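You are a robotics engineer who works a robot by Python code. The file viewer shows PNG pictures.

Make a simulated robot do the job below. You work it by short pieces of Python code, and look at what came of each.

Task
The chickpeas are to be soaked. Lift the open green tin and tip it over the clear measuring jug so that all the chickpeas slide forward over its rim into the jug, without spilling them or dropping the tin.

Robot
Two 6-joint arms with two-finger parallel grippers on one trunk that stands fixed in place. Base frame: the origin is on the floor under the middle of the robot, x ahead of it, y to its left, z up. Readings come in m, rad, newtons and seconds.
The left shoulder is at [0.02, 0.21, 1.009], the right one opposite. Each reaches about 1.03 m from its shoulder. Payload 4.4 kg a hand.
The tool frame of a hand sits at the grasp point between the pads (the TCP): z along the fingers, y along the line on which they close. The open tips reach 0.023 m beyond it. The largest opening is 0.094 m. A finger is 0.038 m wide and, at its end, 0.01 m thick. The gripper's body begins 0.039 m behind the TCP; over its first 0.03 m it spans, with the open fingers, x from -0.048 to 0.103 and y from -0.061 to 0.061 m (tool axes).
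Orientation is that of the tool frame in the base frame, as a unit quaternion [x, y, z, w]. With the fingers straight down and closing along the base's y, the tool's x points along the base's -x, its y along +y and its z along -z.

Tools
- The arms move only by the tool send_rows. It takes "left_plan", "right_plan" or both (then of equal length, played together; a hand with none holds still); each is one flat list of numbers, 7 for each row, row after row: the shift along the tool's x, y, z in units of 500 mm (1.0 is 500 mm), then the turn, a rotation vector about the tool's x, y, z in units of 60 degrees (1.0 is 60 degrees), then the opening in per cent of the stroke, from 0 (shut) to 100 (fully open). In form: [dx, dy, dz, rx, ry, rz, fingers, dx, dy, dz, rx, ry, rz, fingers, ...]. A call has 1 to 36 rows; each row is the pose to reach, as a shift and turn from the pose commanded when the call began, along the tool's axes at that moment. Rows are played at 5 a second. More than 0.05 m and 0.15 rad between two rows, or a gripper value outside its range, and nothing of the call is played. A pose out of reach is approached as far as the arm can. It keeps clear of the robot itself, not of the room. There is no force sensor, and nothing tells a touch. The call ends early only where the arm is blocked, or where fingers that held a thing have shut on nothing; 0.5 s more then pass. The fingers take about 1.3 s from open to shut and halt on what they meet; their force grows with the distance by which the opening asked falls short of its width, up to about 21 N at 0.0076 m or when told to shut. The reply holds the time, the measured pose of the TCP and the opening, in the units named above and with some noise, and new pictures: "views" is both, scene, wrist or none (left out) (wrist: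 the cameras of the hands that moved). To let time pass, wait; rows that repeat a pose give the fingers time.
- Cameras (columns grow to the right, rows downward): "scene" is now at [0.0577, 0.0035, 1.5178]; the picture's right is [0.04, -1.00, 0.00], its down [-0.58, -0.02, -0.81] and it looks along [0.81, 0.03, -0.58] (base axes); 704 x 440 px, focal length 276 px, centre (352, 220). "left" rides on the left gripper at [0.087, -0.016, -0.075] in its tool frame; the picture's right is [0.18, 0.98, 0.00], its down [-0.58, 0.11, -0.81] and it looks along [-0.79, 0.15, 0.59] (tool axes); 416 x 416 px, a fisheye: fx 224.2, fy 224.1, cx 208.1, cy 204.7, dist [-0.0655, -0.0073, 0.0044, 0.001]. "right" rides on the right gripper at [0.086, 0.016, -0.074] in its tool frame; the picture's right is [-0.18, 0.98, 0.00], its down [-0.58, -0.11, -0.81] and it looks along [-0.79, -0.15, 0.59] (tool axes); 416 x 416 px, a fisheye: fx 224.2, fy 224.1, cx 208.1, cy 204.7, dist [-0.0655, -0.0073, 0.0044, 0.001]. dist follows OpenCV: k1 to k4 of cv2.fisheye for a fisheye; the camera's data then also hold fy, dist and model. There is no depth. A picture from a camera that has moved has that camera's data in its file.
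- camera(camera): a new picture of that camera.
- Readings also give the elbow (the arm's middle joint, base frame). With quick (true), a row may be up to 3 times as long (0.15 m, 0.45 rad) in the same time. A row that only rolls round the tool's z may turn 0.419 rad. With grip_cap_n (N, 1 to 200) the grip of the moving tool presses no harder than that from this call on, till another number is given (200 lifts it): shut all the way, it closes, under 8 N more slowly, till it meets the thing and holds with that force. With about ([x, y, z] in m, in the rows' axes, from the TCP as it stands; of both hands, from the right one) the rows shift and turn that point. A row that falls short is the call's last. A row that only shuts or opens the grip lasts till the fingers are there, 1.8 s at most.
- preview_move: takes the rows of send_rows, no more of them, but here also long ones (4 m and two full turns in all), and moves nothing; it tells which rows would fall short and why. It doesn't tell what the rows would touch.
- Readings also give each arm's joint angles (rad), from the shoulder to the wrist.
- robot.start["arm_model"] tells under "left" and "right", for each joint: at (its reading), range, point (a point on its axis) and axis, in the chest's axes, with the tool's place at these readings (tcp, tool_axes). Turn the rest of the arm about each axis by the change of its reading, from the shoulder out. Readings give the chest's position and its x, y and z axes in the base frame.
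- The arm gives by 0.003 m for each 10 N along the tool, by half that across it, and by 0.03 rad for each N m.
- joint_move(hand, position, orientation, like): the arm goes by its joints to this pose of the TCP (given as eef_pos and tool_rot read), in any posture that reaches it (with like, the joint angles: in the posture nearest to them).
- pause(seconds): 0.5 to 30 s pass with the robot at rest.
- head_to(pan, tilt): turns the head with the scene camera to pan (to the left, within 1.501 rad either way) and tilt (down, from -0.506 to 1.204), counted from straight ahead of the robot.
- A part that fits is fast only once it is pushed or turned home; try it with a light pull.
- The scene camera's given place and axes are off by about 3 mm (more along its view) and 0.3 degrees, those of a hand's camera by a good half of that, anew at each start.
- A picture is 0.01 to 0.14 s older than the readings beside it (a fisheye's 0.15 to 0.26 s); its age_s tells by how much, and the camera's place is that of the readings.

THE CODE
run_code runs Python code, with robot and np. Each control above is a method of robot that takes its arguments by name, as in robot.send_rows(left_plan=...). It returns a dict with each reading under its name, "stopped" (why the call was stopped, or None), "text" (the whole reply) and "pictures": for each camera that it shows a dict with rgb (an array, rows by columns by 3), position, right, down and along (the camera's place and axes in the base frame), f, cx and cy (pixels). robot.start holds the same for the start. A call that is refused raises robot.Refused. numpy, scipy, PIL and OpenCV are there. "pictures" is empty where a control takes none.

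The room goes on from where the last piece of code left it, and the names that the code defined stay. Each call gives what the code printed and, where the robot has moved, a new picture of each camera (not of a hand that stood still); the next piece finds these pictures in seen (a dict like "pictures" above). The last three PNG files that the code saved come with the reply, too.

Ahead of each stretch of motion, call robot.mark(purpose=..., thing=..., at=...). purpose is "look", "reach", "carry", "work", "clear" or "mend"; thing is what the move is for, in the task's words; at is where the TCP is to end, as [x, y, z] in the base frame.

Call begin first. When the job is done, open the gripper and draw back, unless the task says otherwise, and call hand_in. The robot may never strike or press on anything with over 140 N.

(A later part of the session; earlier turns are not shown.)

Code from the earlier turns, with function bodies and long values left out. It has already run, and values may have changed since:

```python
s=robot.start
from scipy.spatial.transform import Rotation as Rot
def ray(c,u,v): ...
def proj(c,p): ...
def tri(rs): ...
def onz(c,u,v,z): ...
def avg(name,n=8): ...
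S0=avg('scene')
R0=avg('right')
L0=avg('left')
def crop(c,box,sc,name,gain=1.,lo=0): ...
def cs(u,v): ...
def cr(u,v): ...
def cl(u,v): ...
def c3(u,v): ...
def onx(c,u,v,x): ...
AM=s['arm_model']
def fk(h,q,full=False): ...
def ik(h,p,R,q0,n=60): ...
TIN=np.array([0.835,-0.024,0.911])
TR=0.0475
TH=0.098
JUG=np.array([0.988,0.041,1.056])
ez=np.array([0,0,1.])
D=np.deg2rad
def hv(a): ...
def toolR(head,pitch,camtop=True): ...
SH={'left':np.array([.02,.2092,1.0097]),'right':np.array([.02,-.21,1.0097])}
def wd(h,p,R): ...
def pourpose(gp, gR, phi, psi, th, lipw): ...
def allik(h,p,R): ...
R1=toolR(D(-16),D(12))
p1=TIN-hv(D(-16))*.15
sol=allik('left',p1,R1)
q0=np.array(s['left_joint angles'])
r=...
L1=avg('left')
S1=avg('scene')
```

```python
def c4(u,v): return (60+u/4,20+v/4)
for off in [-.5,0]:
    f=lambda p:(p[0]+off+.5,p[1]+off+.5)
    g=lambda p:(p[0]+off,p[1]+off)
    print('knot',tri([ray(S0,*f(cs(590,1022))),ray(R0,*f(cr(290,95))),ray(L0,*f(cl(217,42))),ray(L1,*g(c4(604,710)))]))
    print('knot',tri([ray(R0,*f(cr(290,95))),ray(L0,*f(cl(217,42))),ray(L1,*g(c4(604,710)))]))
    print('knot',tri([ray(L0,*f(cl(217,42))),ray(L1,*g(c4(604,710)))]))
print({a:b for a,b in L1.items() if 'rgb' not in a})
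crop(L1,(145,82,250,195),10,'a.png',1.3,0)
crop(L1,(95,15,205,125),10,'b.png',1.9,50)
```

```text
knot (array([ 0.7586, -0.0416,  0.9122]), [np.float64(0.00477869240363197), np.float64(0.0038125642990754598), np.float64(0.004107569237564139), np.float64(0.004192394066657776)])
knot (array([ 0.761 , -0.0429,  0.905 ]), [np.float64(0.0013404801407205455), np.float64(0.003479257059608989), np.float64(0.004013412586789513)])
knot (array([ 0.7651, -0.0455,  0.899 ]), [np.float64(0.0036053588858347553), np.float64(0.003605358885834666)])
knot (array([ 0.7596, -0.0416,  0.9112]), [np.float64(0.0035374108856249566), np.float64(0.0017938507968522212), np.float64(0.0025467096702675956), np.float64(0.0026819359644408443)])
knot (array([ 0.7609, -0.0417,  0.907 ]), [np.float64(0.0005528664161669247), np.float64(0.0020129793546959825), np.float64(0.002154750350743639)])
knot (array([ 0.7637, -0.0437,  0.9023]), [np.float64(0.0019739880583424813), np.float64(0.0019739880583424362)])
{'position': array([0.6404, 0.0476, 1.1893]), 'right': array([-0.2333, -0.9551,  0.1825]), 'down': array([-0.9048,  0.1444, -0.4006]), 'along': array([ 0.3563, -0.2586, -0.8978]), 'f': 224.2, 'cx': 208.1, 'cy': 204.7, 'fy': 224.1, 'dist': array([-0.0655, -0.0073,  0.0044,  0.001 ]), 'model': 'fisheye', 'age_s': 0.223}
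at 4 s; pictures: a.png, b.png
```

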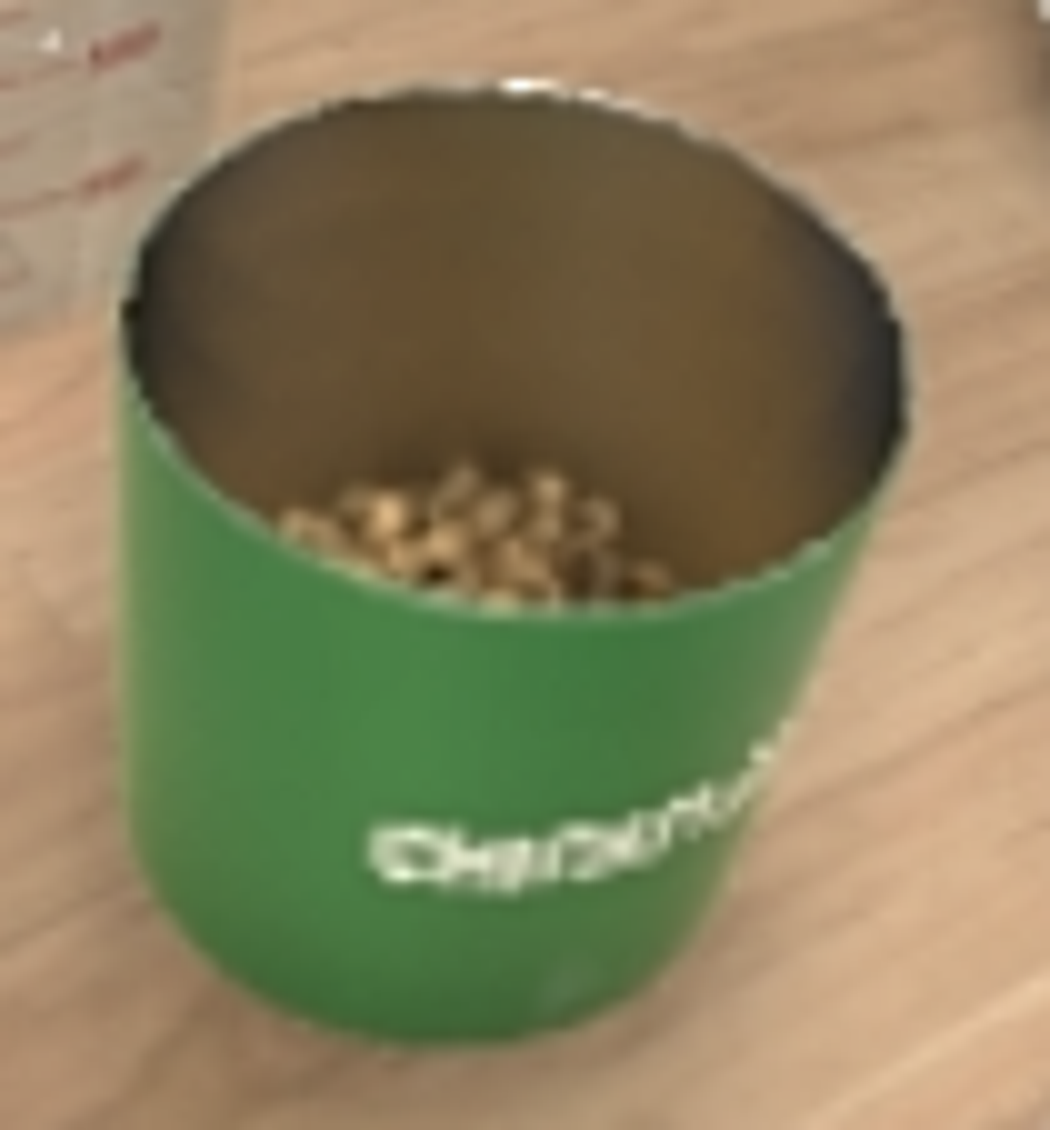

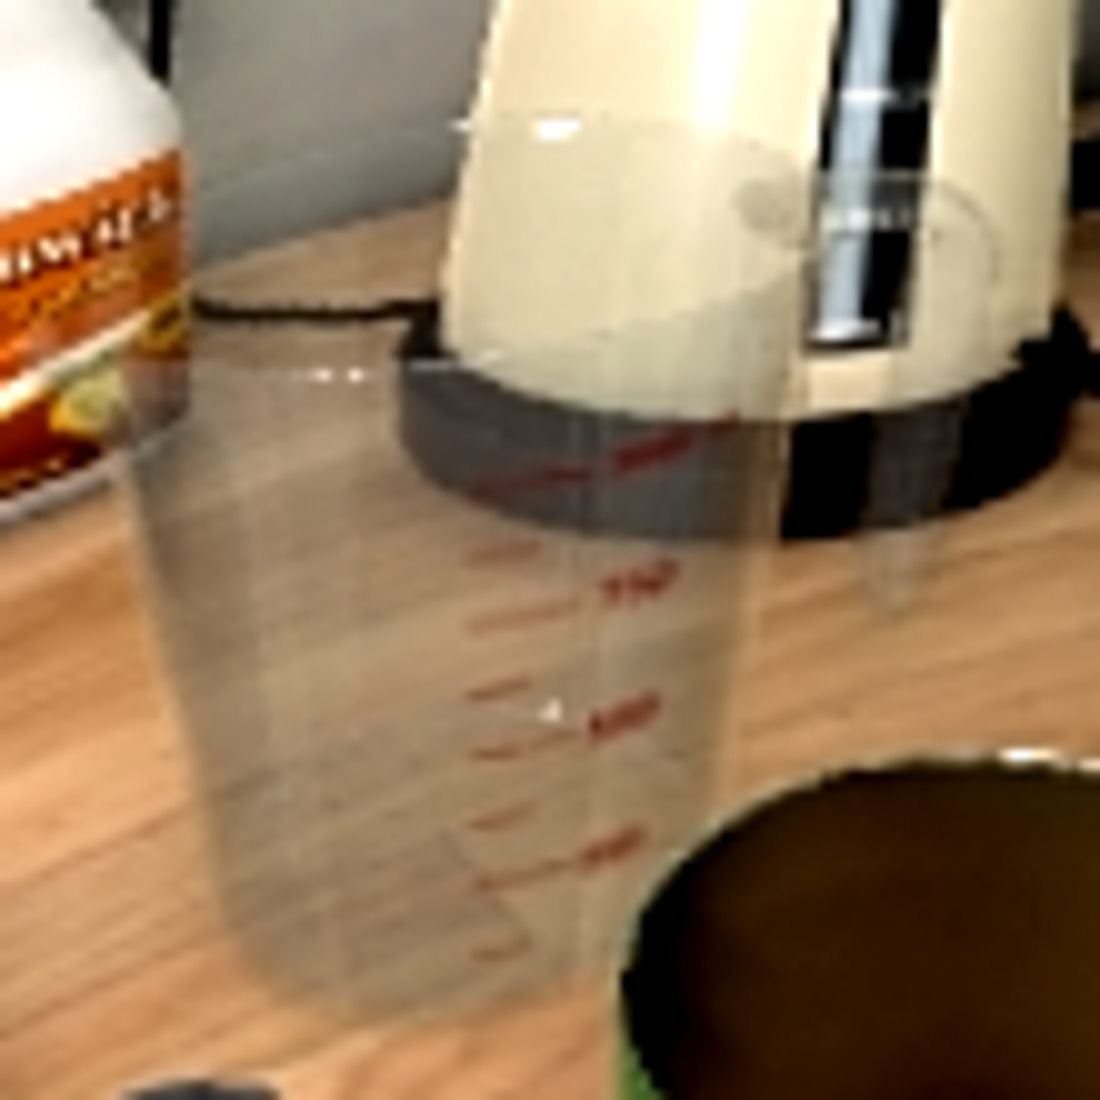

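```python
from scipy.optimize import least_squares
def mk(x0,y0,sc,L): return np.array([(x0+u/sc,y0+v/sc) for u,v in L])
obs=[
 (L1,'left','tinrim',mk(145,82,10,[(118,310),(150,218),(230,145),(330,100),(420,85),(520,80),(600,90),(700,130),(800,200),(880,285),(914,390),(890,478),(820,550),(730,597),(600,620),(480,613),(380,585),(280,540),(190,470),(135,395)])),
 (L1,'left','tinbase',mk(145,82,10,[(135,850),(180,935),(250,995),(340,1035),(440,1048),(540,1038),(620,1000),(680,940)])),
 (S0,'scene','tinrim',mk(325,160,12,[(535,690),(540,506),(364,597),(710,600),(420,532),(660,535),(420,662),(660,665)])),
 (S0,'scene','tinbase',mk(325,160,12,[(525,970),(400,925),(450,957),(610,955),(660,918)])),
 (R0,'right','tinbase',mk(250,105,10,[(345,146),(280,168),(230,215),(410,160)])),
 (R0,'right','tinrim',mk(250,105,10,[(355,562),(300,528),(277,470),(300,410)])),
 (L1,'left','jugrim',mk(95,15,10,[(460,124),(555,116),(680,120),(770,148),(815,200),(790,265),(700,300),(600,332),(480,358),(340,376),(230,375),(250,185),(350,148)])),
 (L1,'left','jugbase',mk(95,15,10,[(235,960),(290,1005),(380,1027),(470,1018),(560,990)])),
 (S0,'scene','jugrim',mk(325,160,12,[(305,283),(320,112),(420,120),(490,160),(515,200),(470,255),(400,277),(180,262)])),
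 (S0,'scene','jugbase',mk(325,160,12,[(335,662),(260,648),(205,610)])),
 (L0,'left','jugbase',mk(80,120,10,[(500,476),(570,490),(620,535)])),
 (L0,'left','jugrim',mk(80,120,10,[(422,783),(465,797)])),
]
pts_obs=[(S0,'scene','knot',mk(325,160,12,[(590,1022)])),(R0,'right','knot',mk(250,105,10,[(290,95)])),(L0,'left','knot',mk(80,120,10,[(217,42)])),(L1,'left','knot',mk(60,20,4,[(604,710)]))]
def adj(c,e):
    B=np.stack([c['right'],c['down'],c['along']],1);c2=dict(c)
    c2['position']=c['position']+B@e[:3];B2=B@Rot.from_rotvec(e[3:]).as_matrix()
    c2['right'],c2['down'],c2['along']=B2.T;return c2
ang=np.linspace(0,2*np.pi,721)
def circ(x,y,z,r): return np.stack([x+r*np.cos(ang),y+r*np.sin(ang),z+0*ang],1)
def circles(x):
    return {'tinrim':circ(x[0],x[1],x[3],x[4]),'tinbase':circ(x[0],x[1],x[2]+.0007,x[4]),'jugrim':circ(x[5],x[6],x[7],x[8]),'jugbase':circ(x[5],x[6],x[2]+.001,x[9])}
def sd(uv,pts):
    out=[]
    for p in pts:
        i=np.argmin(((uv[:-1]-p)**2).sum(1));t=uv[i+1]-uv[i];t/=np.linalg.norm(t);d=p-uv[i];out.append(t[0]*d[1]-t[1]*d[0])
    return out
ci={'scene':12,'left':18,'right':24}
def res(x):
    C=circles(x);o=[]
    for c,n,k,p in obs:
        o+=list(np.array(sd(proj(adj(c,x[ci[n]:ci[n]+6]),C[k]),p))/(.5 if 'tin' in k else .8))
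    for c,n,k,p in pts_obs:
        o+=list(((proj(adj(c,x[ci[n]:ci[n]+6]),[x[10],x[11],x[2]])-p)/.4).ravel())
    for n,sp,sr in [('scene',.003,.005),('left',.0017,.003),('right',.0017,.003)]:
        e=x[ci[n]:ci[n]+6];o+=list(e[:3]/sp)+list(e[3:]/sr)
    return np.array(o)
x0=np.r_[.835,-.024,.91,1.008,.047,.988,.041,1.056,.058,.048,.76,-.042,np.zeros(18)]
f=least_squares(res,x0,x_scale=.001,diff_step=None);X=f.x
sg=np.sqrt(np.diag(np.linalg.inv(f.jac.T@f.jac)))
print(X[:12]);print(sg[:12]);print(X[12:].reshape(3,6));print(np.sqrt(np.mean(f.fun**2)))
```

```text
[ 0.8269 -0.0202  0.9119  1.0091  0.0474  0.9755  0.0458  1.0552  0.0574  0.0451  0.7591 -0.0396]
[0.002  0.0009 0.0025 0.002  0.0004 0.0041 0.0013 0.0022 0.001  0.0029 0.0017 0.001 ]
[[-0.001   0.0006 -0.0007 -0.0032 -0.0041 -0.0031]
 [ 0.0008  0.0003  0.0009 -0.0023  0.0007  0.0009]
 [ 0.0007  0.0006 -0.0003 -0.0008  0.0015  0.0014]]
0.6158443584131567
at 4 s; pictures: none, as the robot has not moved
```

```python
from scipy.spatial.transform import Slerp
TIN=np.array([X[0],X[1],X[2]]);TR=X[4];TH=X[3]-X[2];JUG=np.array([X[5],X[6],X[7]]);JR=X[8]
def read(n=8):
    L=[robot.camera(camera='left') for i in range(n)]
    p=np.array([l['left_eef_pos'] for l in L]);R=Rot.from_quat([l['left_tool_rot'] for l in L]).mean().as_matrix()
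    w=np.array([l['left_grip_width'] for l in L])
    return p.mean(0),R,w.mean(),p.std(0),w.std(),L[-1]['clock'],np.array(L[-1]['left_joint angles'])
print(read(),R1)
cmd=[p1.copy(),R1.copy()]
def rows(poses,g):
    out=[]
    for i,(p,R) in enumerate(poses):
        gi=g[i] if hasattr(g,'__len__') else g
        out+=list(cmd[1].T@(p-cmd[0])/.5)+list(Rot.from_matrix(cmd[1].T@R).as_rotvec()/D(60))+[gi]
    return [float(v) for v in out]
def go(poses,g,**k):
    r=robot.send_rows(left_plan=rows(poses,g),**k)
    cmd[0],cmd[1]=poses[-1][0].copy(),poses[-1][1].copy()
    print('stopped',r['stopped'],'t',r['clock'],'pos',r['left_eef_pos'],'cmd',cmd[0],'w',r['left_grip_width'],'q',r['left_joint angles'])
    print('rot err',Rot.from_matrix(cmd[1].T@Rot.from_quat(r['left_tool_rot']).as_matrix()).as_rotvec())
    return r
def ease(t): return .5*t+.5*(3*t*t-2*t**3)
def line(a,b,n,e=ease):
    sl=Slerp([0,1],Rot.from_matrix([a[1],b[1]]))
    return [(a[0]+(b[0]-a[0])*e(t),sl(min(1,e(t))).as_matrix()) for t in np.arange(1,n+1)/n]
def track(poses,q):
    for p,R in poses:
        q,e=ik('left',p,R,q,200);print(p.round(3),q.round(2),round(e,5),round(wd('left',p,R),3))
    return q
HD=D(-16);Rg=toolR(HD,D(3))
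p2=TIN-hv(HD)*.062;p2[2]=.976
path=line(cmd,(p2,Rg),7)
track(path,np.array(r['left_joint angles']))
print(robot.preview_move(left_plan=rows(path,100))['text'])
crop(S1,(280,160,400,280),8,'a.png',1.6,0)
```

```text
Traceback (most recent call last):
  File "code11", line 9, in <module>
    print(read(),R1)
          ~~~~^^
  File "code11", line 6, in read
    p=np.array([l['left_eef_pos'] for l in L]);R=Rot.from_quat([l['left_tool_rot'] for l in L]).mean().as_matrix()
                ~^^^^^^^^^^^^^^^^
KeyError: 'left_eef_pos'
at 4 s; pictures: none, as the robot has not moved
```

```python
t=robot.camera(camera='left');print(t.keys(),t['text'])
print([robot.camera(camera='left')['pictures']['left']['position'] for i in range(4)])
cmd=[p1.copy(),R1.copy()]
def rows(poses,g):
    out=[]
    for i,(p,R) in enumerate(poses):
        gi=g[i] if hasattr(g,'__len__') else g
        out+=list(cmd[1].T@(p-cmd[0])/.5)+list(Rot.from_matrix(cmd[1].T@R).as_rotvec()/D(60))+[gi]
    return [float(v) for v in out]
def go(poses,g,**k):
    r=robot.send_rows(left_plan=rows(poses,g),**k)
    cmd[0],cmd[1]=poses[-1][0].copy(),poses[-1][1].copy()
    print('stopped',r['stopped'],'t',r['clock'],'pos',r['left_eef_pos'],'cmd',cmd[0],'w',r['left_grip_width'],'q',r['left_joint angles'])
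    print('rot err',Rot.from_matrix(cmd[1].T@Rot.from_quat(r['left_tool_rot']).as_matrix()).as_rotvec())
    return r
def ease(t): return .5*t+.5*(3*t*t-2*t**3)
def line(a,b,n,e=ease):
    sl=Slerp([0,1],Rot.from_matrix([a[1],b[1]]))
    return [(a[0]+(b[0]-a[0])*e(t),sl(min(1,e(t))).as_matrix()) for t in np.arange(1,n+1)/n]
def track(poses,q):
    for p,R in poses:
        q,e=ik('left',p,R,q,200);print(p.round(3),q.round(2),round(e,5),round(wd('left',p,R),3))
    return q
print('cam from cmd',p1+R1@np.array([.087,-.016,-.075]),'from reading',np.array(r['left_eef_pos'])+Rot.from_quat(r['left_tool_rot']).apply([.087,-.016,-.075]))
HD=D(-16);Rg=toolR(HD,D(3))
p2=TIN-hv(HD)*.062;p2[2]=.976
path=line(cmd,(p2,Rg),7)
track(path,np.array(r['left_joint angles']))
print(robot.preview_move(left_plan=rows(path,100))['text'])
crop(S1,(280,160,400,280),8,'a.png',1.6,0)
```

```text
dict_keys(['stopped', 'text', 'taken', 'pictures']) taken
[array([0.6404, 0.0476, 1.1893]), array([0.6404, 0.0476, 1.1893]), array([0.6404, 0.0476, 1.1893]), array([0.6404, 0.0476, 1.1893])]
cam from cmd [0.6421 0.048  1.1907] from reading [0.6439 0.0485 1.1916]
[0.698 0.015 1.079] [-0.45  0.65  0.    1.9   0.37 -0.73  2.58] 0.0 0.542
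[0.709 0.012 1.062] [-0.43  0.7   0.    1.89  0.32 -0.78  2.62] 0.0 0.549
[0.722 0.009 1.043] [-0.42  0.75  0.    1.86  0.27 -0.83  2.66] 0.0 0.558
[0.736 0.005 1.023] [-0.4   0.81  0.    1.84  0.23 -0.88  2.69] 0.0 0.57
[0.749 0.002 1.004] [-0.39  0.87  0.    1.8   0.19 -0.93  2.71] 0.0 0.582
[ 0.76  -0.001  0.987] [-0.37  0.91  0.    1.77  0.16 -0.96  2.73] 0.0 0.593
[ 0.767 -0.003  0.976] [-0.36  0.94  0.    1.75  0.14 -0.98  2.74] 0.0 0.601
every row is in reach
at 4 s; pictures: scene, a.png
```

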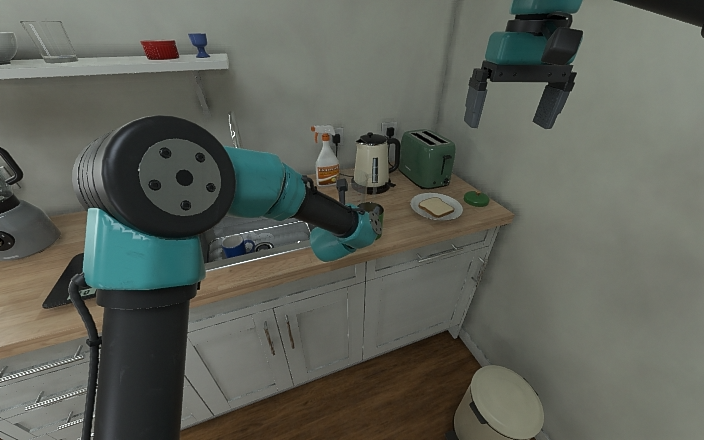

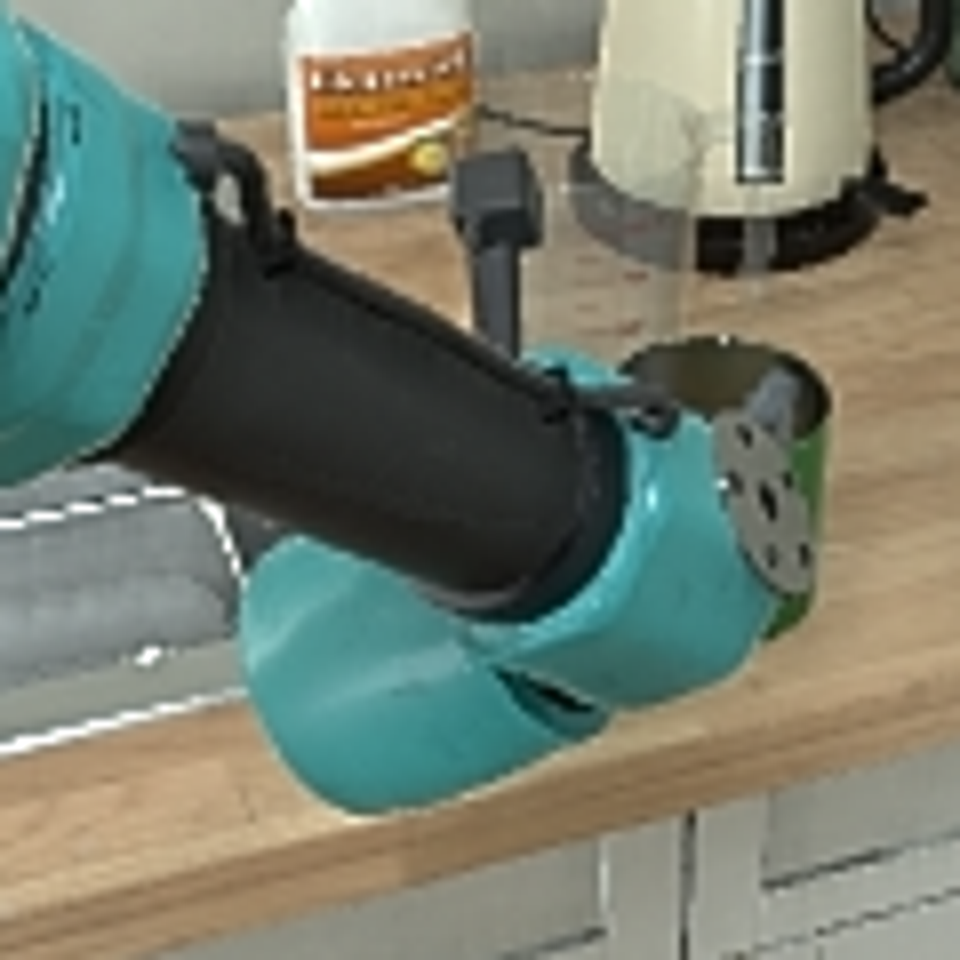

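```python
robot.mark(purpose="reach",thing="open green tin",at=p2.tolist())
r=go(path,100)
L2=avg('left')
def overlay(c,name,curves,box,sc,fn,gain=1.3,lo=0):
    from PIL import ImageDraw
    im=crop(c,box,sc,fn,gain,lo);d=ImageDraw.Draw(im);cc=adj(c,X[ci[name]:ci[name]+6])
    for C in curves:
        for u,v in proj(cc,C):
            u=(u-box[0])*sc;v=(v-box[1])*sc;d.ellipse((u-1.5,v-1.5,u+1.5,v+1.5),fill=(255,0,255))
    im.save(fn)
def padpts(p,R,w): return np.array([p+R@np.array([x,y*w/2,z]) for x in (-.019,.019) for y in (-1,1) for z in (.023,-.023)])
overlay(L2,'left',[v[::12] for v in circles(X).values()]+[padpts(*cmd,.094)],(40,0,360,260),4,'a.png')
```

```text
stopped None t 6.4 pos [0.766, -0.0035, 0.9746] cmd [ 0.7673 -0.0031  0.976 ] w 0.094 q [-0.365, 0.944, 0.0, 1.752, 0.138, -0.986, 2.74]
rot err [-0.0017  0.0008  0.0014]
at 6 s; pictures: scene, left, a.png
```

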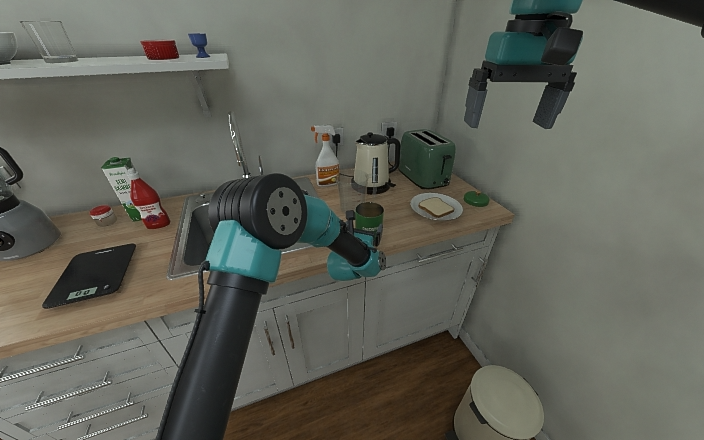

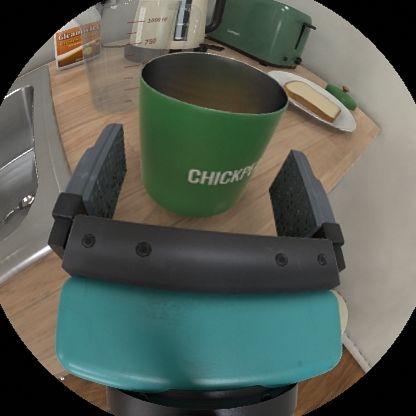

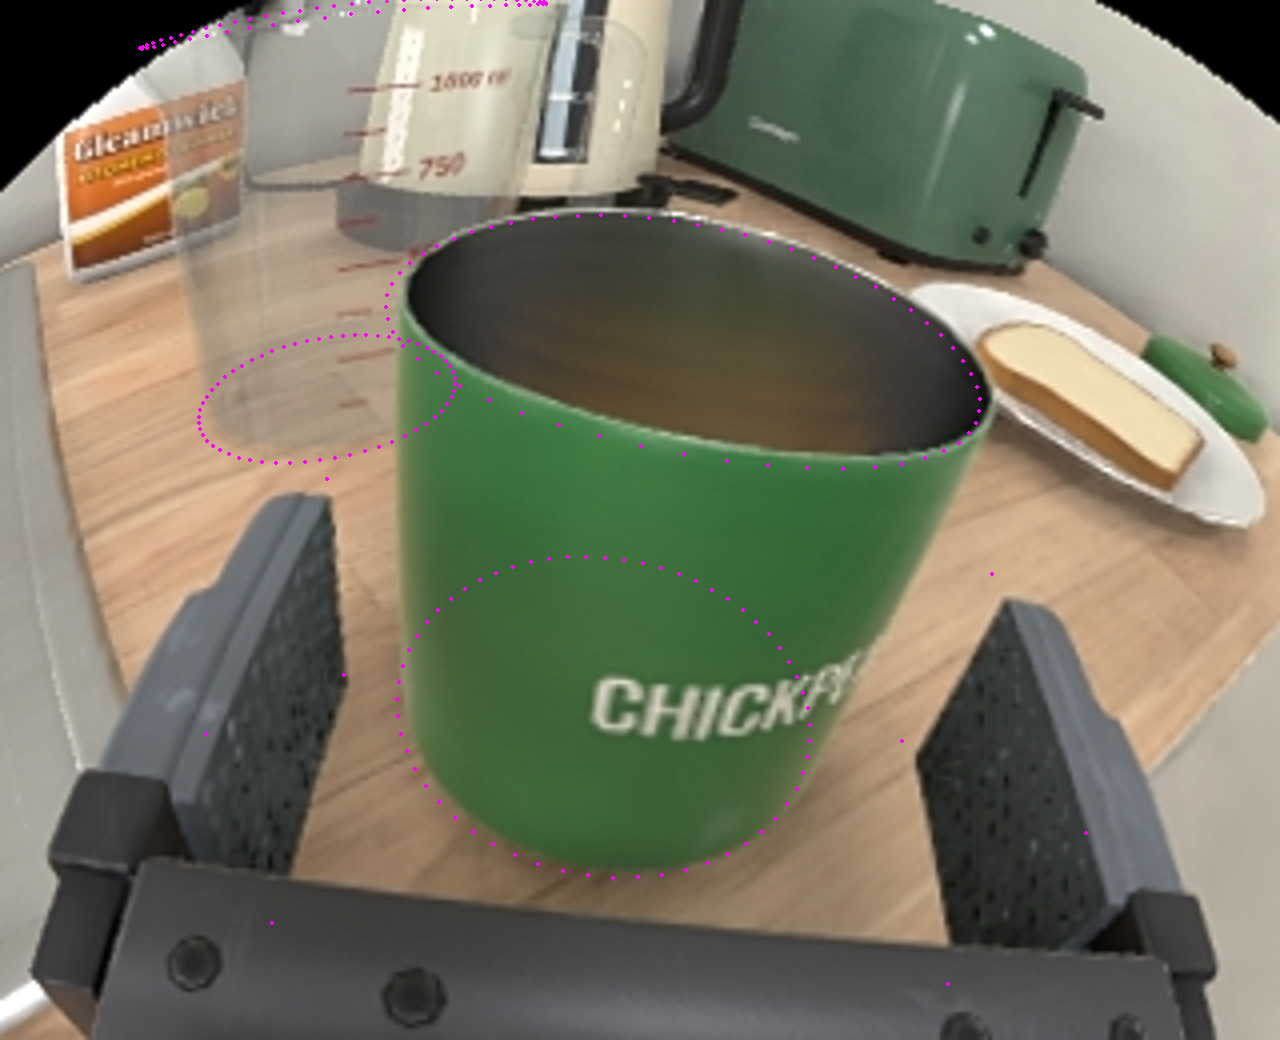

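```python
qs=[np.array(AM['left']['at']),np.array([-0.457, 0.623, 0.0, 1.904, 0.405, -0.695, 2.553]),np.array(r['left_joint angles'])]
for c,q,cm in zip([L0,L1,L2],qs,[None,(p1,R1),(p2,Rg)]):
    p,R=fk('left',q);print('fk',p,'cam in tool',R.T@(c['position']-p),R.T@c['along'],R.T@c['right'], None if cm is None else cm[1].T@(c['position']-cm[0]))
crop(L2,(130,40,300,225),7,'a.png',1.3,0)
crop(L2,(70,110,150,230),9,'b.png',1.9,0)
crop(L2,(255,135,345,245),9,'c.png',1.9,0)
```

```text
fk [0.4787 0.2278 1.3621] cam in tool [ 0.0895 -0.0169 -0.0738] [-0.793   0.1484  0.5908] [ 0.1838  0.983  -0.0002] None
fk [0.691  0.0174 1.0902] cam in tool [ 0.0851 -0.0149 -0.0764] [-0.7922  0.1487  0.5918] [ 0.1841  0.9829 -0.0005] [ 0.0853 -0.0152 -0.0762]
fk [ 0.7665 -0.0039  0.9758] cam in tool [ 0.0852 -0.0146 -0.0755] [-0.7914  0.15    0.5927] [0.1863 0.9825 0.0001] [ 0.0848 -0.0136 -0.0763]
at 6 s; pictures: a.png, b.png, c.png
```

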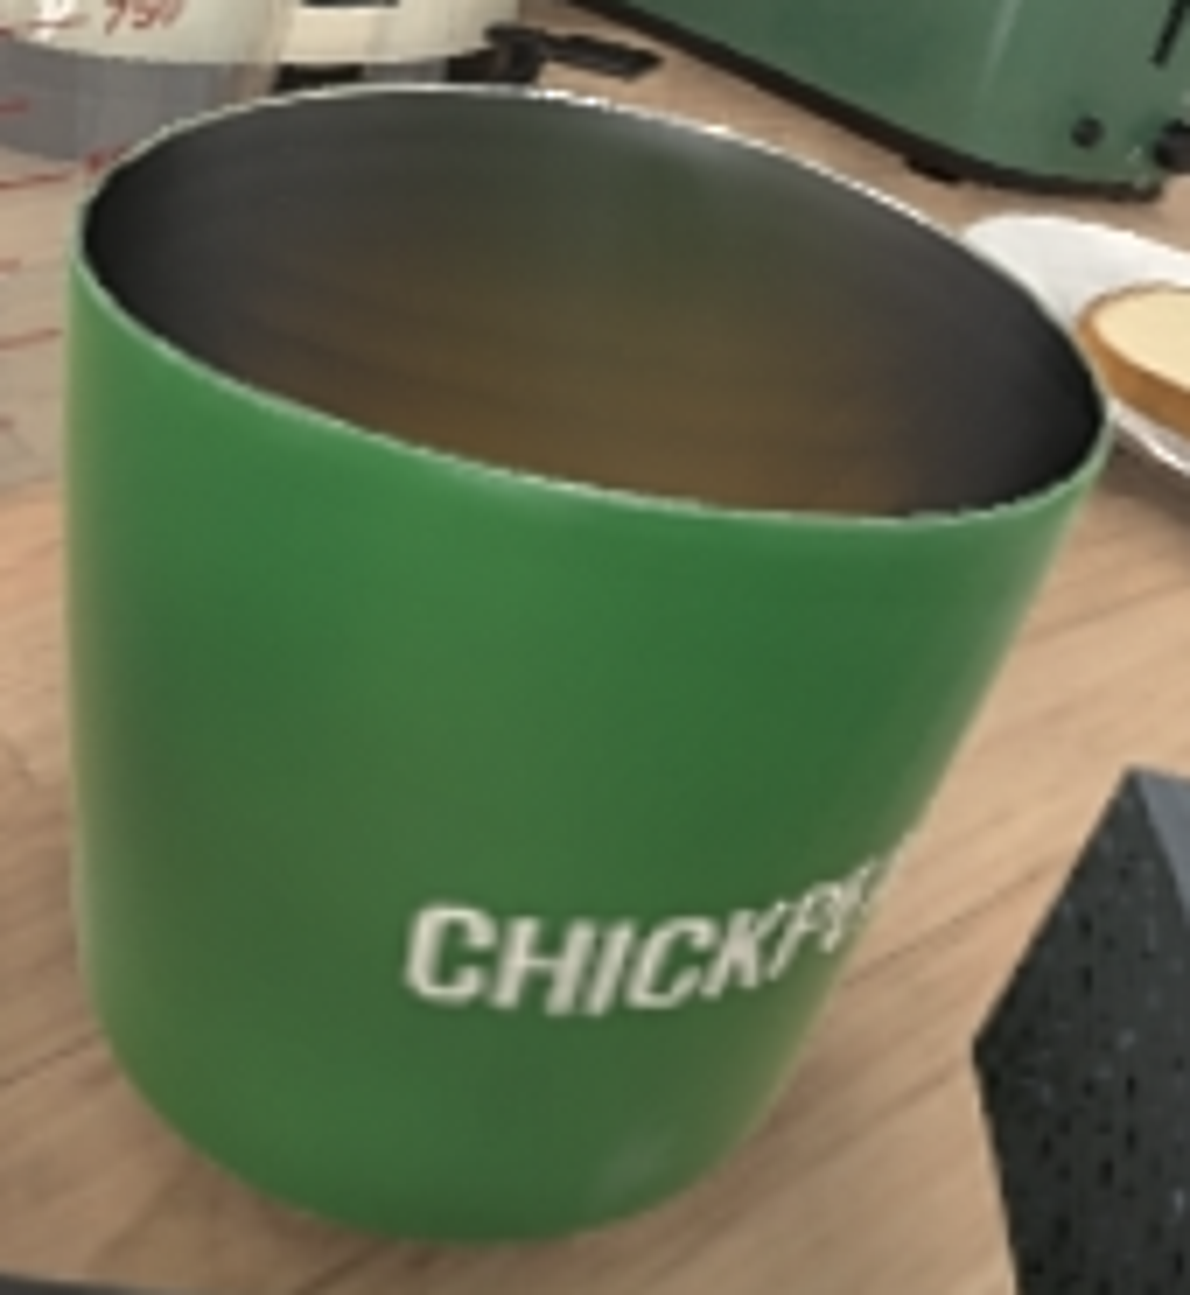

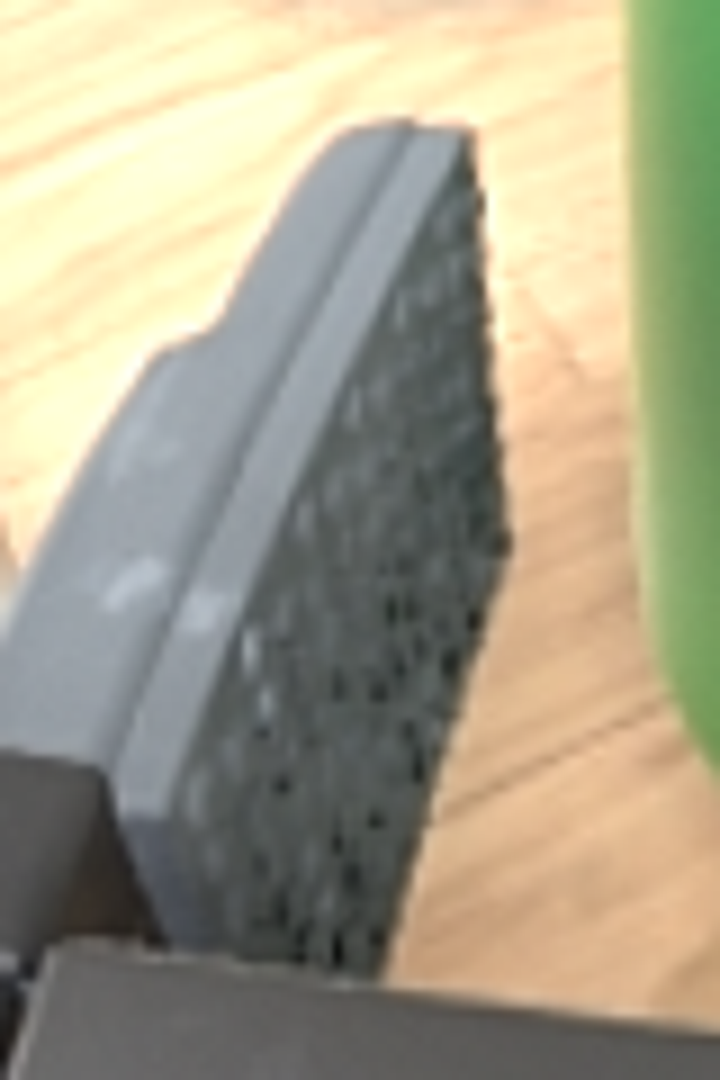

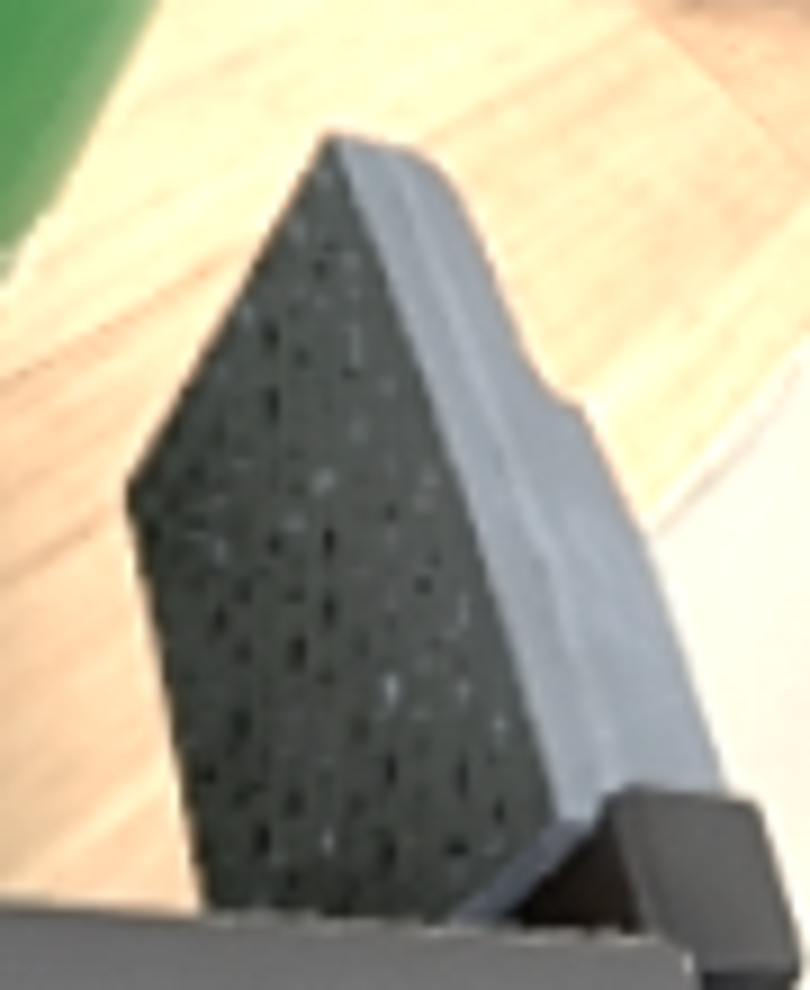

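```python
MR=np.array([0.184,0.983,0]);MA=np.array([-0.7924,0.1485,0.5916]);MR/=np.linalg.norm(MR);MA-=MR*(MA@MR);MA/=np.linalg.norm(MA);MD=np.cross(MA,MR)
def camat(c,q):
    p,R=fk('left',q);c2=dict(c);c2.update(position=p+R@np.array([.087,-.016,-.075]),right=R@MR,down=R@MD,along=R@MA,tool=(p,R));return c2
M0,M1,M2=[camat(c,q) for c,q in zip([L0,L1,L2],qs)]
sub=lambda c: M0 if c is L0 else M1 if c is L1 else c
obs=[(sub(c),n,k,p) for c,n,k,p in obs];pts_obs=[(sub(c),n,k,p) for c,n,k,p in pts_obs]
obs+=[(M2,'left','tinrim',mk(130,40,7,[(72,240),(100,178),(170,128),(280,94),(420,82),(560,90),(715,128),(860,183),(1000,270),(1080,350),(1112,420),(1085,478),(1010,513),(900,526),(750,520),(600,497),(450,462),(300,414),(170,355),(100,300)])),
      (M2,'left','tinbase',mk(130,40,7,[(95,1020),(150,1115),(240,1190),(350,1232),(480,1246),(600,1228),(690,1183),(750,1125)])),
      (M2,'left','jugbase',mk(40,0,4,[(215,440),(270,458),(330,457)]))]
padobs=np.r_[mk(70,110,9,[(472,128),(512,548),(172,812)]),mk(255,135,9,[(329,130),(124,492),(558,820)])]
res0=res
def res2(x):
    p,R=M2['tool'];w=.047;a=x[30];zt=x[31];zb=x[32]
    Pp=np.array([[a,-w,zt],[-a,-w,zt],[a,-w,zb],[a,w,zt],[-a,w,zt],[a,w,zb]])@R.T+p
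    e=(proj(adj(M2,x[18:24]),Pp)-padobs).ravel()/.5
    return np.r_[res0(x),e,(a-.019)/.002,(zt-.023)/.0007]
f=least_squares(res2,np.r_[X[:30],.019,.023,-.025],x_scale=.001);X=f.x
sg=np.sqrt(np.diag(np.linalg.inv(f.jac.T@f.jac)))
print(X[:12],X[30:]);print(sg[:12]);print(X[12:30].reshape(3,6));print(np.sqrt(np.mean(f.fun**2)),f.fun[-14:])
print('diam',2*X[4],2*sg[4])
p,R=M2['tool'];print('tin axis in tool',R.T@(np.array([X[0],X[1],p[2]-.003])-p))
overlay(M2,'left',[v[::12] for v in circles(X).values()]+[padpts(p,R,.094)],(40,0,360,260),4,'a.png')
```

```text
[ 0.8266 -0.0207  0.9155  1.0115  0.0466  0.9744  0.0451  1.056   0.0564  0.0461  0.76   -0.0392] [ 0.0182  0.0218 -0.0288]
[0.0006 0.0003 0.0007 0.0004 0.0002 0.0032 0.0011 0.0015 0.0009 0.0027 0.0007 0.0005]
[[-0.0006 -0.0009  0.0024 -0.0025 -0.0041 -0.0045]
 [ 0.0008  0.0005  0.003  -0.0008  0.0058 -0.0044]
 [ 0.0012  0.0012  0.0001 -0.0024  0.0022  0.0022]]
0.9252665799868863 [ 1.5259 -0.6563 -0.1513  0.8132  0.4477  1.1115 -0.2702  0.4929 -0.61   -0.8479  0.2474 -1.1158 -0.3844 -1.7011]
diam 0.09320843053783123 0.00041925458003179845
tin axis in tool [ 0.0001 -0.0005  0.0625]
at 6 s; pictures: a.png
```

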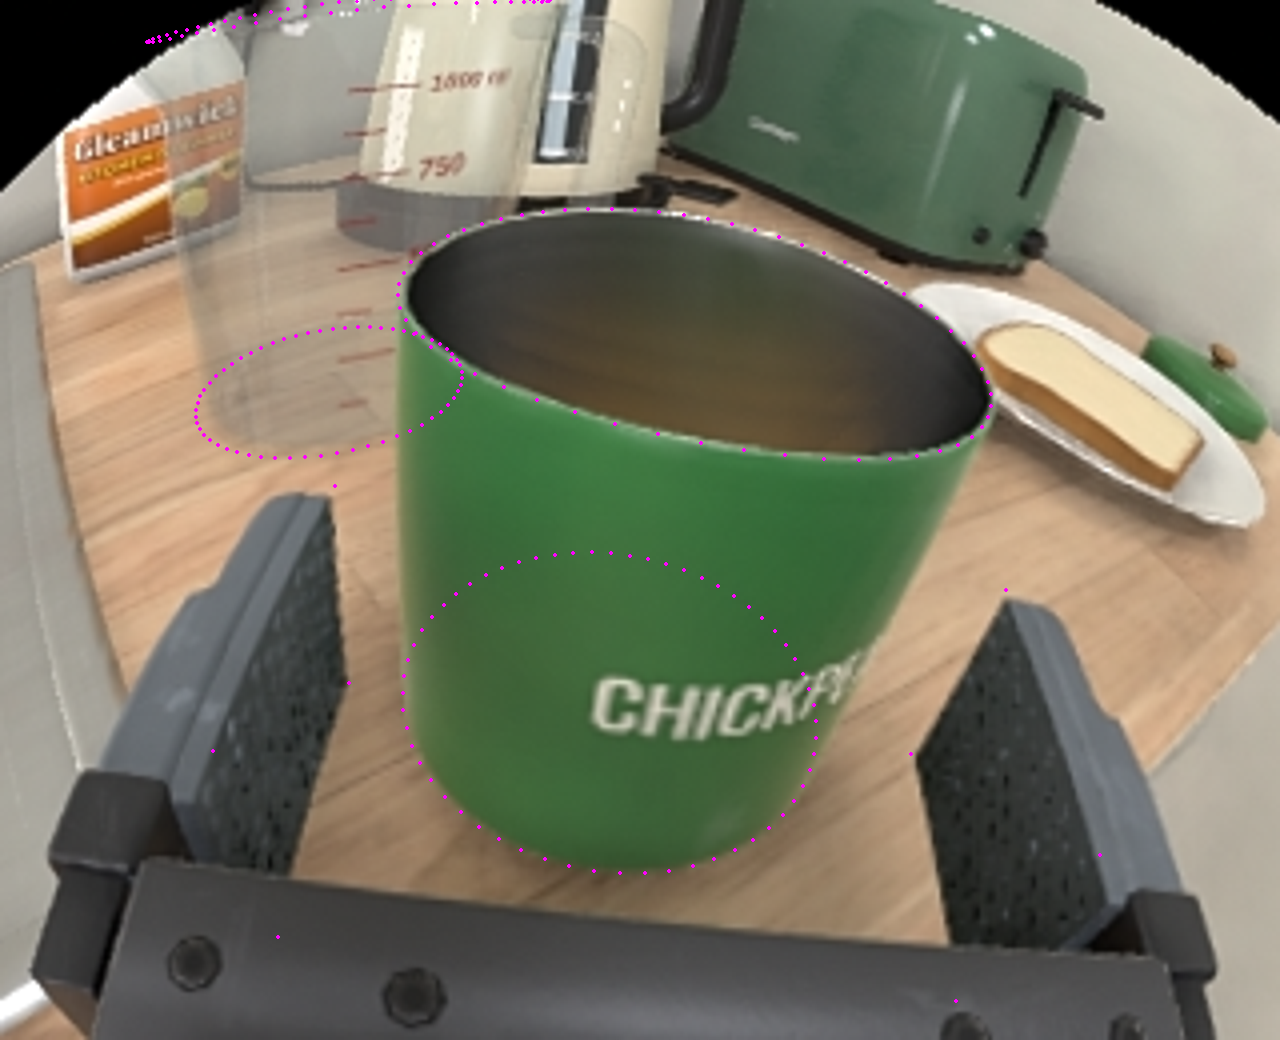

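```python
TIN=np.array([X[0],X[1],X[2]]);TR=X[4];TH=X[3]-X[2];JUG=np.array([X[5],X[6],X[7]]);JR=X[8]
p3=p2+hv(HD)*.039-Rg[:,1]*.0003
robot.mark(purpose="reach",thing="open green tin",at=(p3+hv(HD)*.011).tolist())
r=go(line(cmd,(p3,Rg),6,lambda t:1-(1-t)**1.5),100)
M3=camat(avg('left'),np.array(r['left_joint angles']))
p,R=M3['tool'];print(p,'tin axis in tool',R.T@(np.array([X[0],X[1],p[2]-.001])-p))
overlay(M3,'left',[v[::12] for v in circles(X).values()],(40,0,360,280),4,'a.png')
```

```text
stopped None t 7.9 pos [0.8048, -0.0123, 0.9768] cmd [ 0.8049 -0.0136  0.976 ] w 0.094 q [-0.358, 0.995, 0.0, 1.611, 0.14, -0.897, 2.73]
rot err [-0.0017  0.0036  0.0018]
[ 0.8047 -0.0139  0.9767] tin axis in tool [0.0001 0.0005 0.0229]
at 8 s; pictures: scene, left, a.png
```

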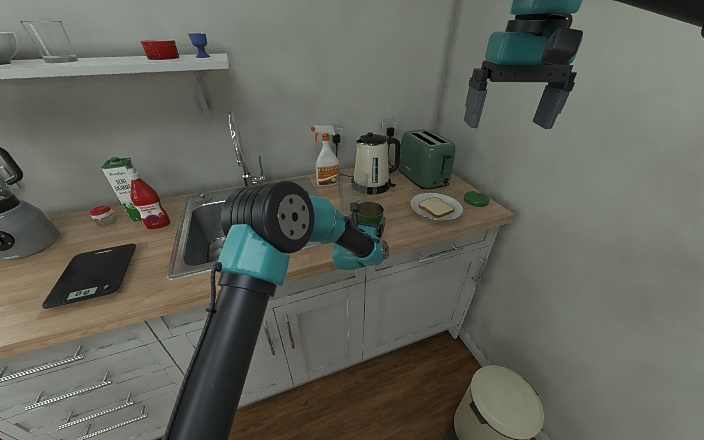

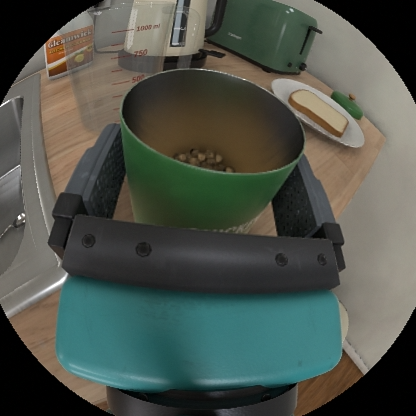

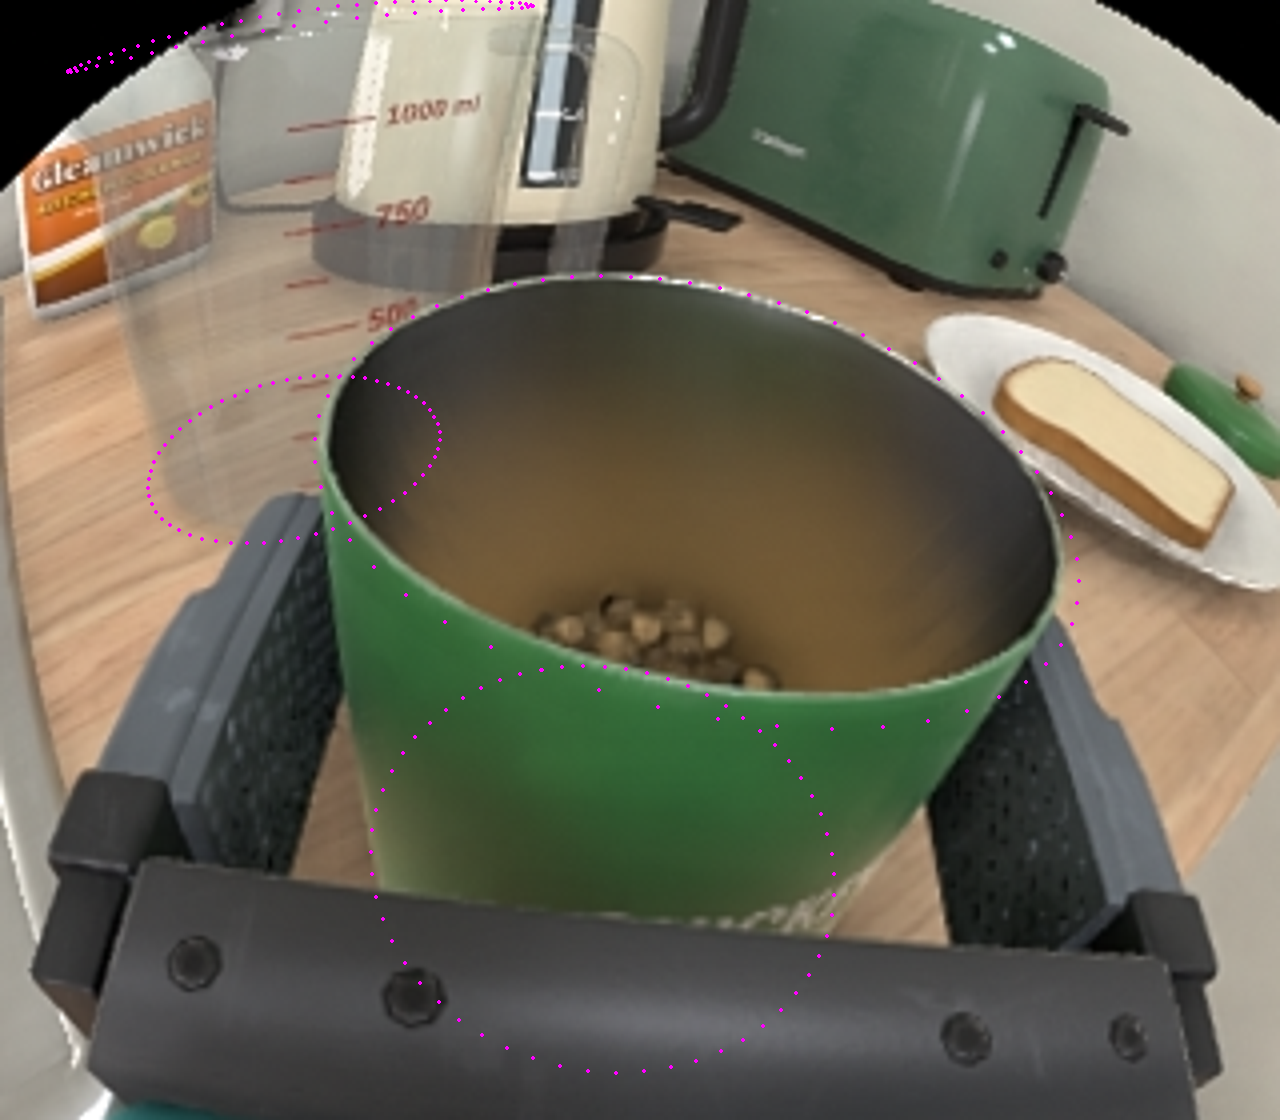

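```python
rim3=mk(40,0,4,[(321,450),(335,390),(380,335),(450,296),(520,278),(600,272),(700,282),(815,314),(920,368),(1000,434),(1048,500),(1064,565),(1048,622),(1000,662),(930,690),(850,700),(750,694),(650,678),(550,646),(450,598),(380,545),(335,495)])
def fittin(M,pts,free='xy',r0=None):
    cc=adj(M,X[18:24])
    def rr(y):
        z=y[2] if 'z' in free else X[3]; r_=y[3] if 'r' in free else (r0 or X[4])
        return sd(proj(cc,circ(y[0],y[1],z,r_)),pts)
    g=least_squares(rr,[X[0],X[1],X[3],X[4]],x_scale=.001);p,R=M['tool']
    print(free,g.x,np.sqrt(np.mean(g.fun**2)),R.T@(np.array([g.x[0],g.x[1],p[2]-.001])-p))
for fr in ['xy','xyz','xyr']:fittin(M3,rim3,fr)
for fr in ['xy','xyz','xyr']:fittin(M2,obs[12][3],fr)
def res3(x):
    return np.r_[res2(x),np.array(sd(proj(adj(M3,x[18:24]),circ(x[33],x[34],x[3],x[4])),rim3))/.5]
f3=least_squares(res3,np.r_[X,X[0],X[1]],x_scale=.001);Y=f3.x
print(Y[:12],Y[30:],Y[18:24],np.sqrt(np.mean(f3.fun**2)))
p,R=M3['tool'];print(R.T@(np.array([Y[33],Y[34],p[2]-.001])-p))
```

```text
xy [ 0.8298 -0.021   1.0115  0.0466] 0.7880850570033054 [ 0.0003 -0.0001  0.0261]
xyz [ 0.8305 -0.0213  1.0106  0.0466] 0.34708977555341586 [0.0003 0.     0.0268]
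xyr [ 0.829  -0.0206  1.0115  0.0458] 0.3469928890855368 [ 0.0003 -0.0002  0.0252]
xy [ 0.8264 -0.0211  1.0115  0.0466] 0.2959984412125052 [ 0.0021 -0.0001  0.0624]
xyz [ 0.8263 -0.0211  1.0116  0.0466] 0.2933187781186744 [ 0.0021 -0.0001  0.0623]
xyr [ 0.8265 -0.0212  1.0122  0.0467] 0.2933187783406899 [ 0.0021 -0.0001  0.0625]
[ 0.8271 -0.0209  0.9144  1.0111  0.0466  0.9756  0.0451  1.0555  0.0567  0.0461  0.7606 -0.0396] [ 0.0182  0.0218 -0.0288  0.8301 -0.0211] [ 0.0008  0.0006  0.003  -0.0007  0.0061 -0.0045] 0.9539239741032804
[ 0.0003 -0.      0.0264]
at 8 s; pictures: none, as the robot has not moved
```

```python
X=Y[:33].copy()
TIN=np.array([X[0],X[1],X[2]]);TR=X[4];TH=X[3]-X[2];JUG=np.array([X[5],X[6],X[7]]);JR=X[8]
p4=p3+hv(HD)*.004-ez*.006
robot.mark(purpose="reach",thing="open green tin",at=p4.tolist())
r=go(line(cmd,(p4,Rg),3,lambda t:t),100)
M4=camat(avg('left'),np.array(r['left_joint angles']))
p,R=M4['tool'];print(p,'if unmoved',R.T@(np.array([Y[33],Y[34],p[2]-.001])-p))
from scipy.ndimage import map_coordinates,gaussian_filter
def rimfit(M,y0,n0=None):
    # bright ridge of the rim; circle pose in tool frame: centre (3), tilt (2)
    cc=adj(M,X[18:24]);p,R=M['tool'];g=M['rgbf'].mean(2);g=gaussian_filter(g,.6)-gaussian_filter(g,2.0)
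    def C(y):
        Rr=Rot.from_rotvec([0,y[3],y[4]]).as_matrix()
        c=np.stack([0*ang,np.cos(ang),np.sin(ang)],1)*(X[4]-.0004)
        return (c@Rr.T+y[:3])@R.T+p
    y=np.array(y0,float)
    for w in [9,5,3,2]:
        uv=proj(cc,C(y));pts=[]
        for i in range(0,720,8):
            t=uv[i+1]-uv[i];t/=np.linalg.norm(t);n=np.array([-t[1],t[0]]);ss=np.arange(-w,w+.01,.1);q=uv[i]+ss[:,None]*n
            v=map_coordinates(g,[q[:,1]-.5,q[:,0]-.5],order=3);pts.append(q[np.argmax(v)])
        pts=np.array(pts)
        f=least_squares(lambda y:np.r_[sd(proj(cc,C(y)),pts),(y[3:]-y0[3:])/.03],y,x_scale=[.001]*3+[.01]*2,loss='soft_l1',f_scale=.4);y=f.x
    return y,np.median(np.abs(f.fun)),C(y)
print(rimfit(M3,np.array([.0345,0,.0245,D(3),0]))[:2])
y4,e,C4=rimfit(M4,np.array([.0405,0,.0235,D(3),0]));print(y4,e,C4[:-1].mean(0))
overlay(M4,'left',[C4[::12]],(40,0,360,280),4,'a.png')
```

```text
stopped None t 9.0 pos [0.8068, -0.0147, 0.9683] cmd [ 0.8087 -0.0147  0.97  ] w 0.094 q [-0.354, 1.009, 0.0, 1.599, 0.134, -0.901, 2.731]
rot err [-0.0017  0.0036  0.0018]
[ 0.808  -0.0144  0.9709] if unmoved [0.0001 0.0003 0.023 ]
(array([ 0.0353, -0.0002,  0.0245,  0.0441, -0.0083]), np.float64(0.19908096322727525))
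[ 0.0418 -0.0002  0.0241  0.0452 -0.0084] 0.12045425056050124 [ 0.8331 -0.0215  1.0115]
at 9 s; pictures: scene, left, a.png
```

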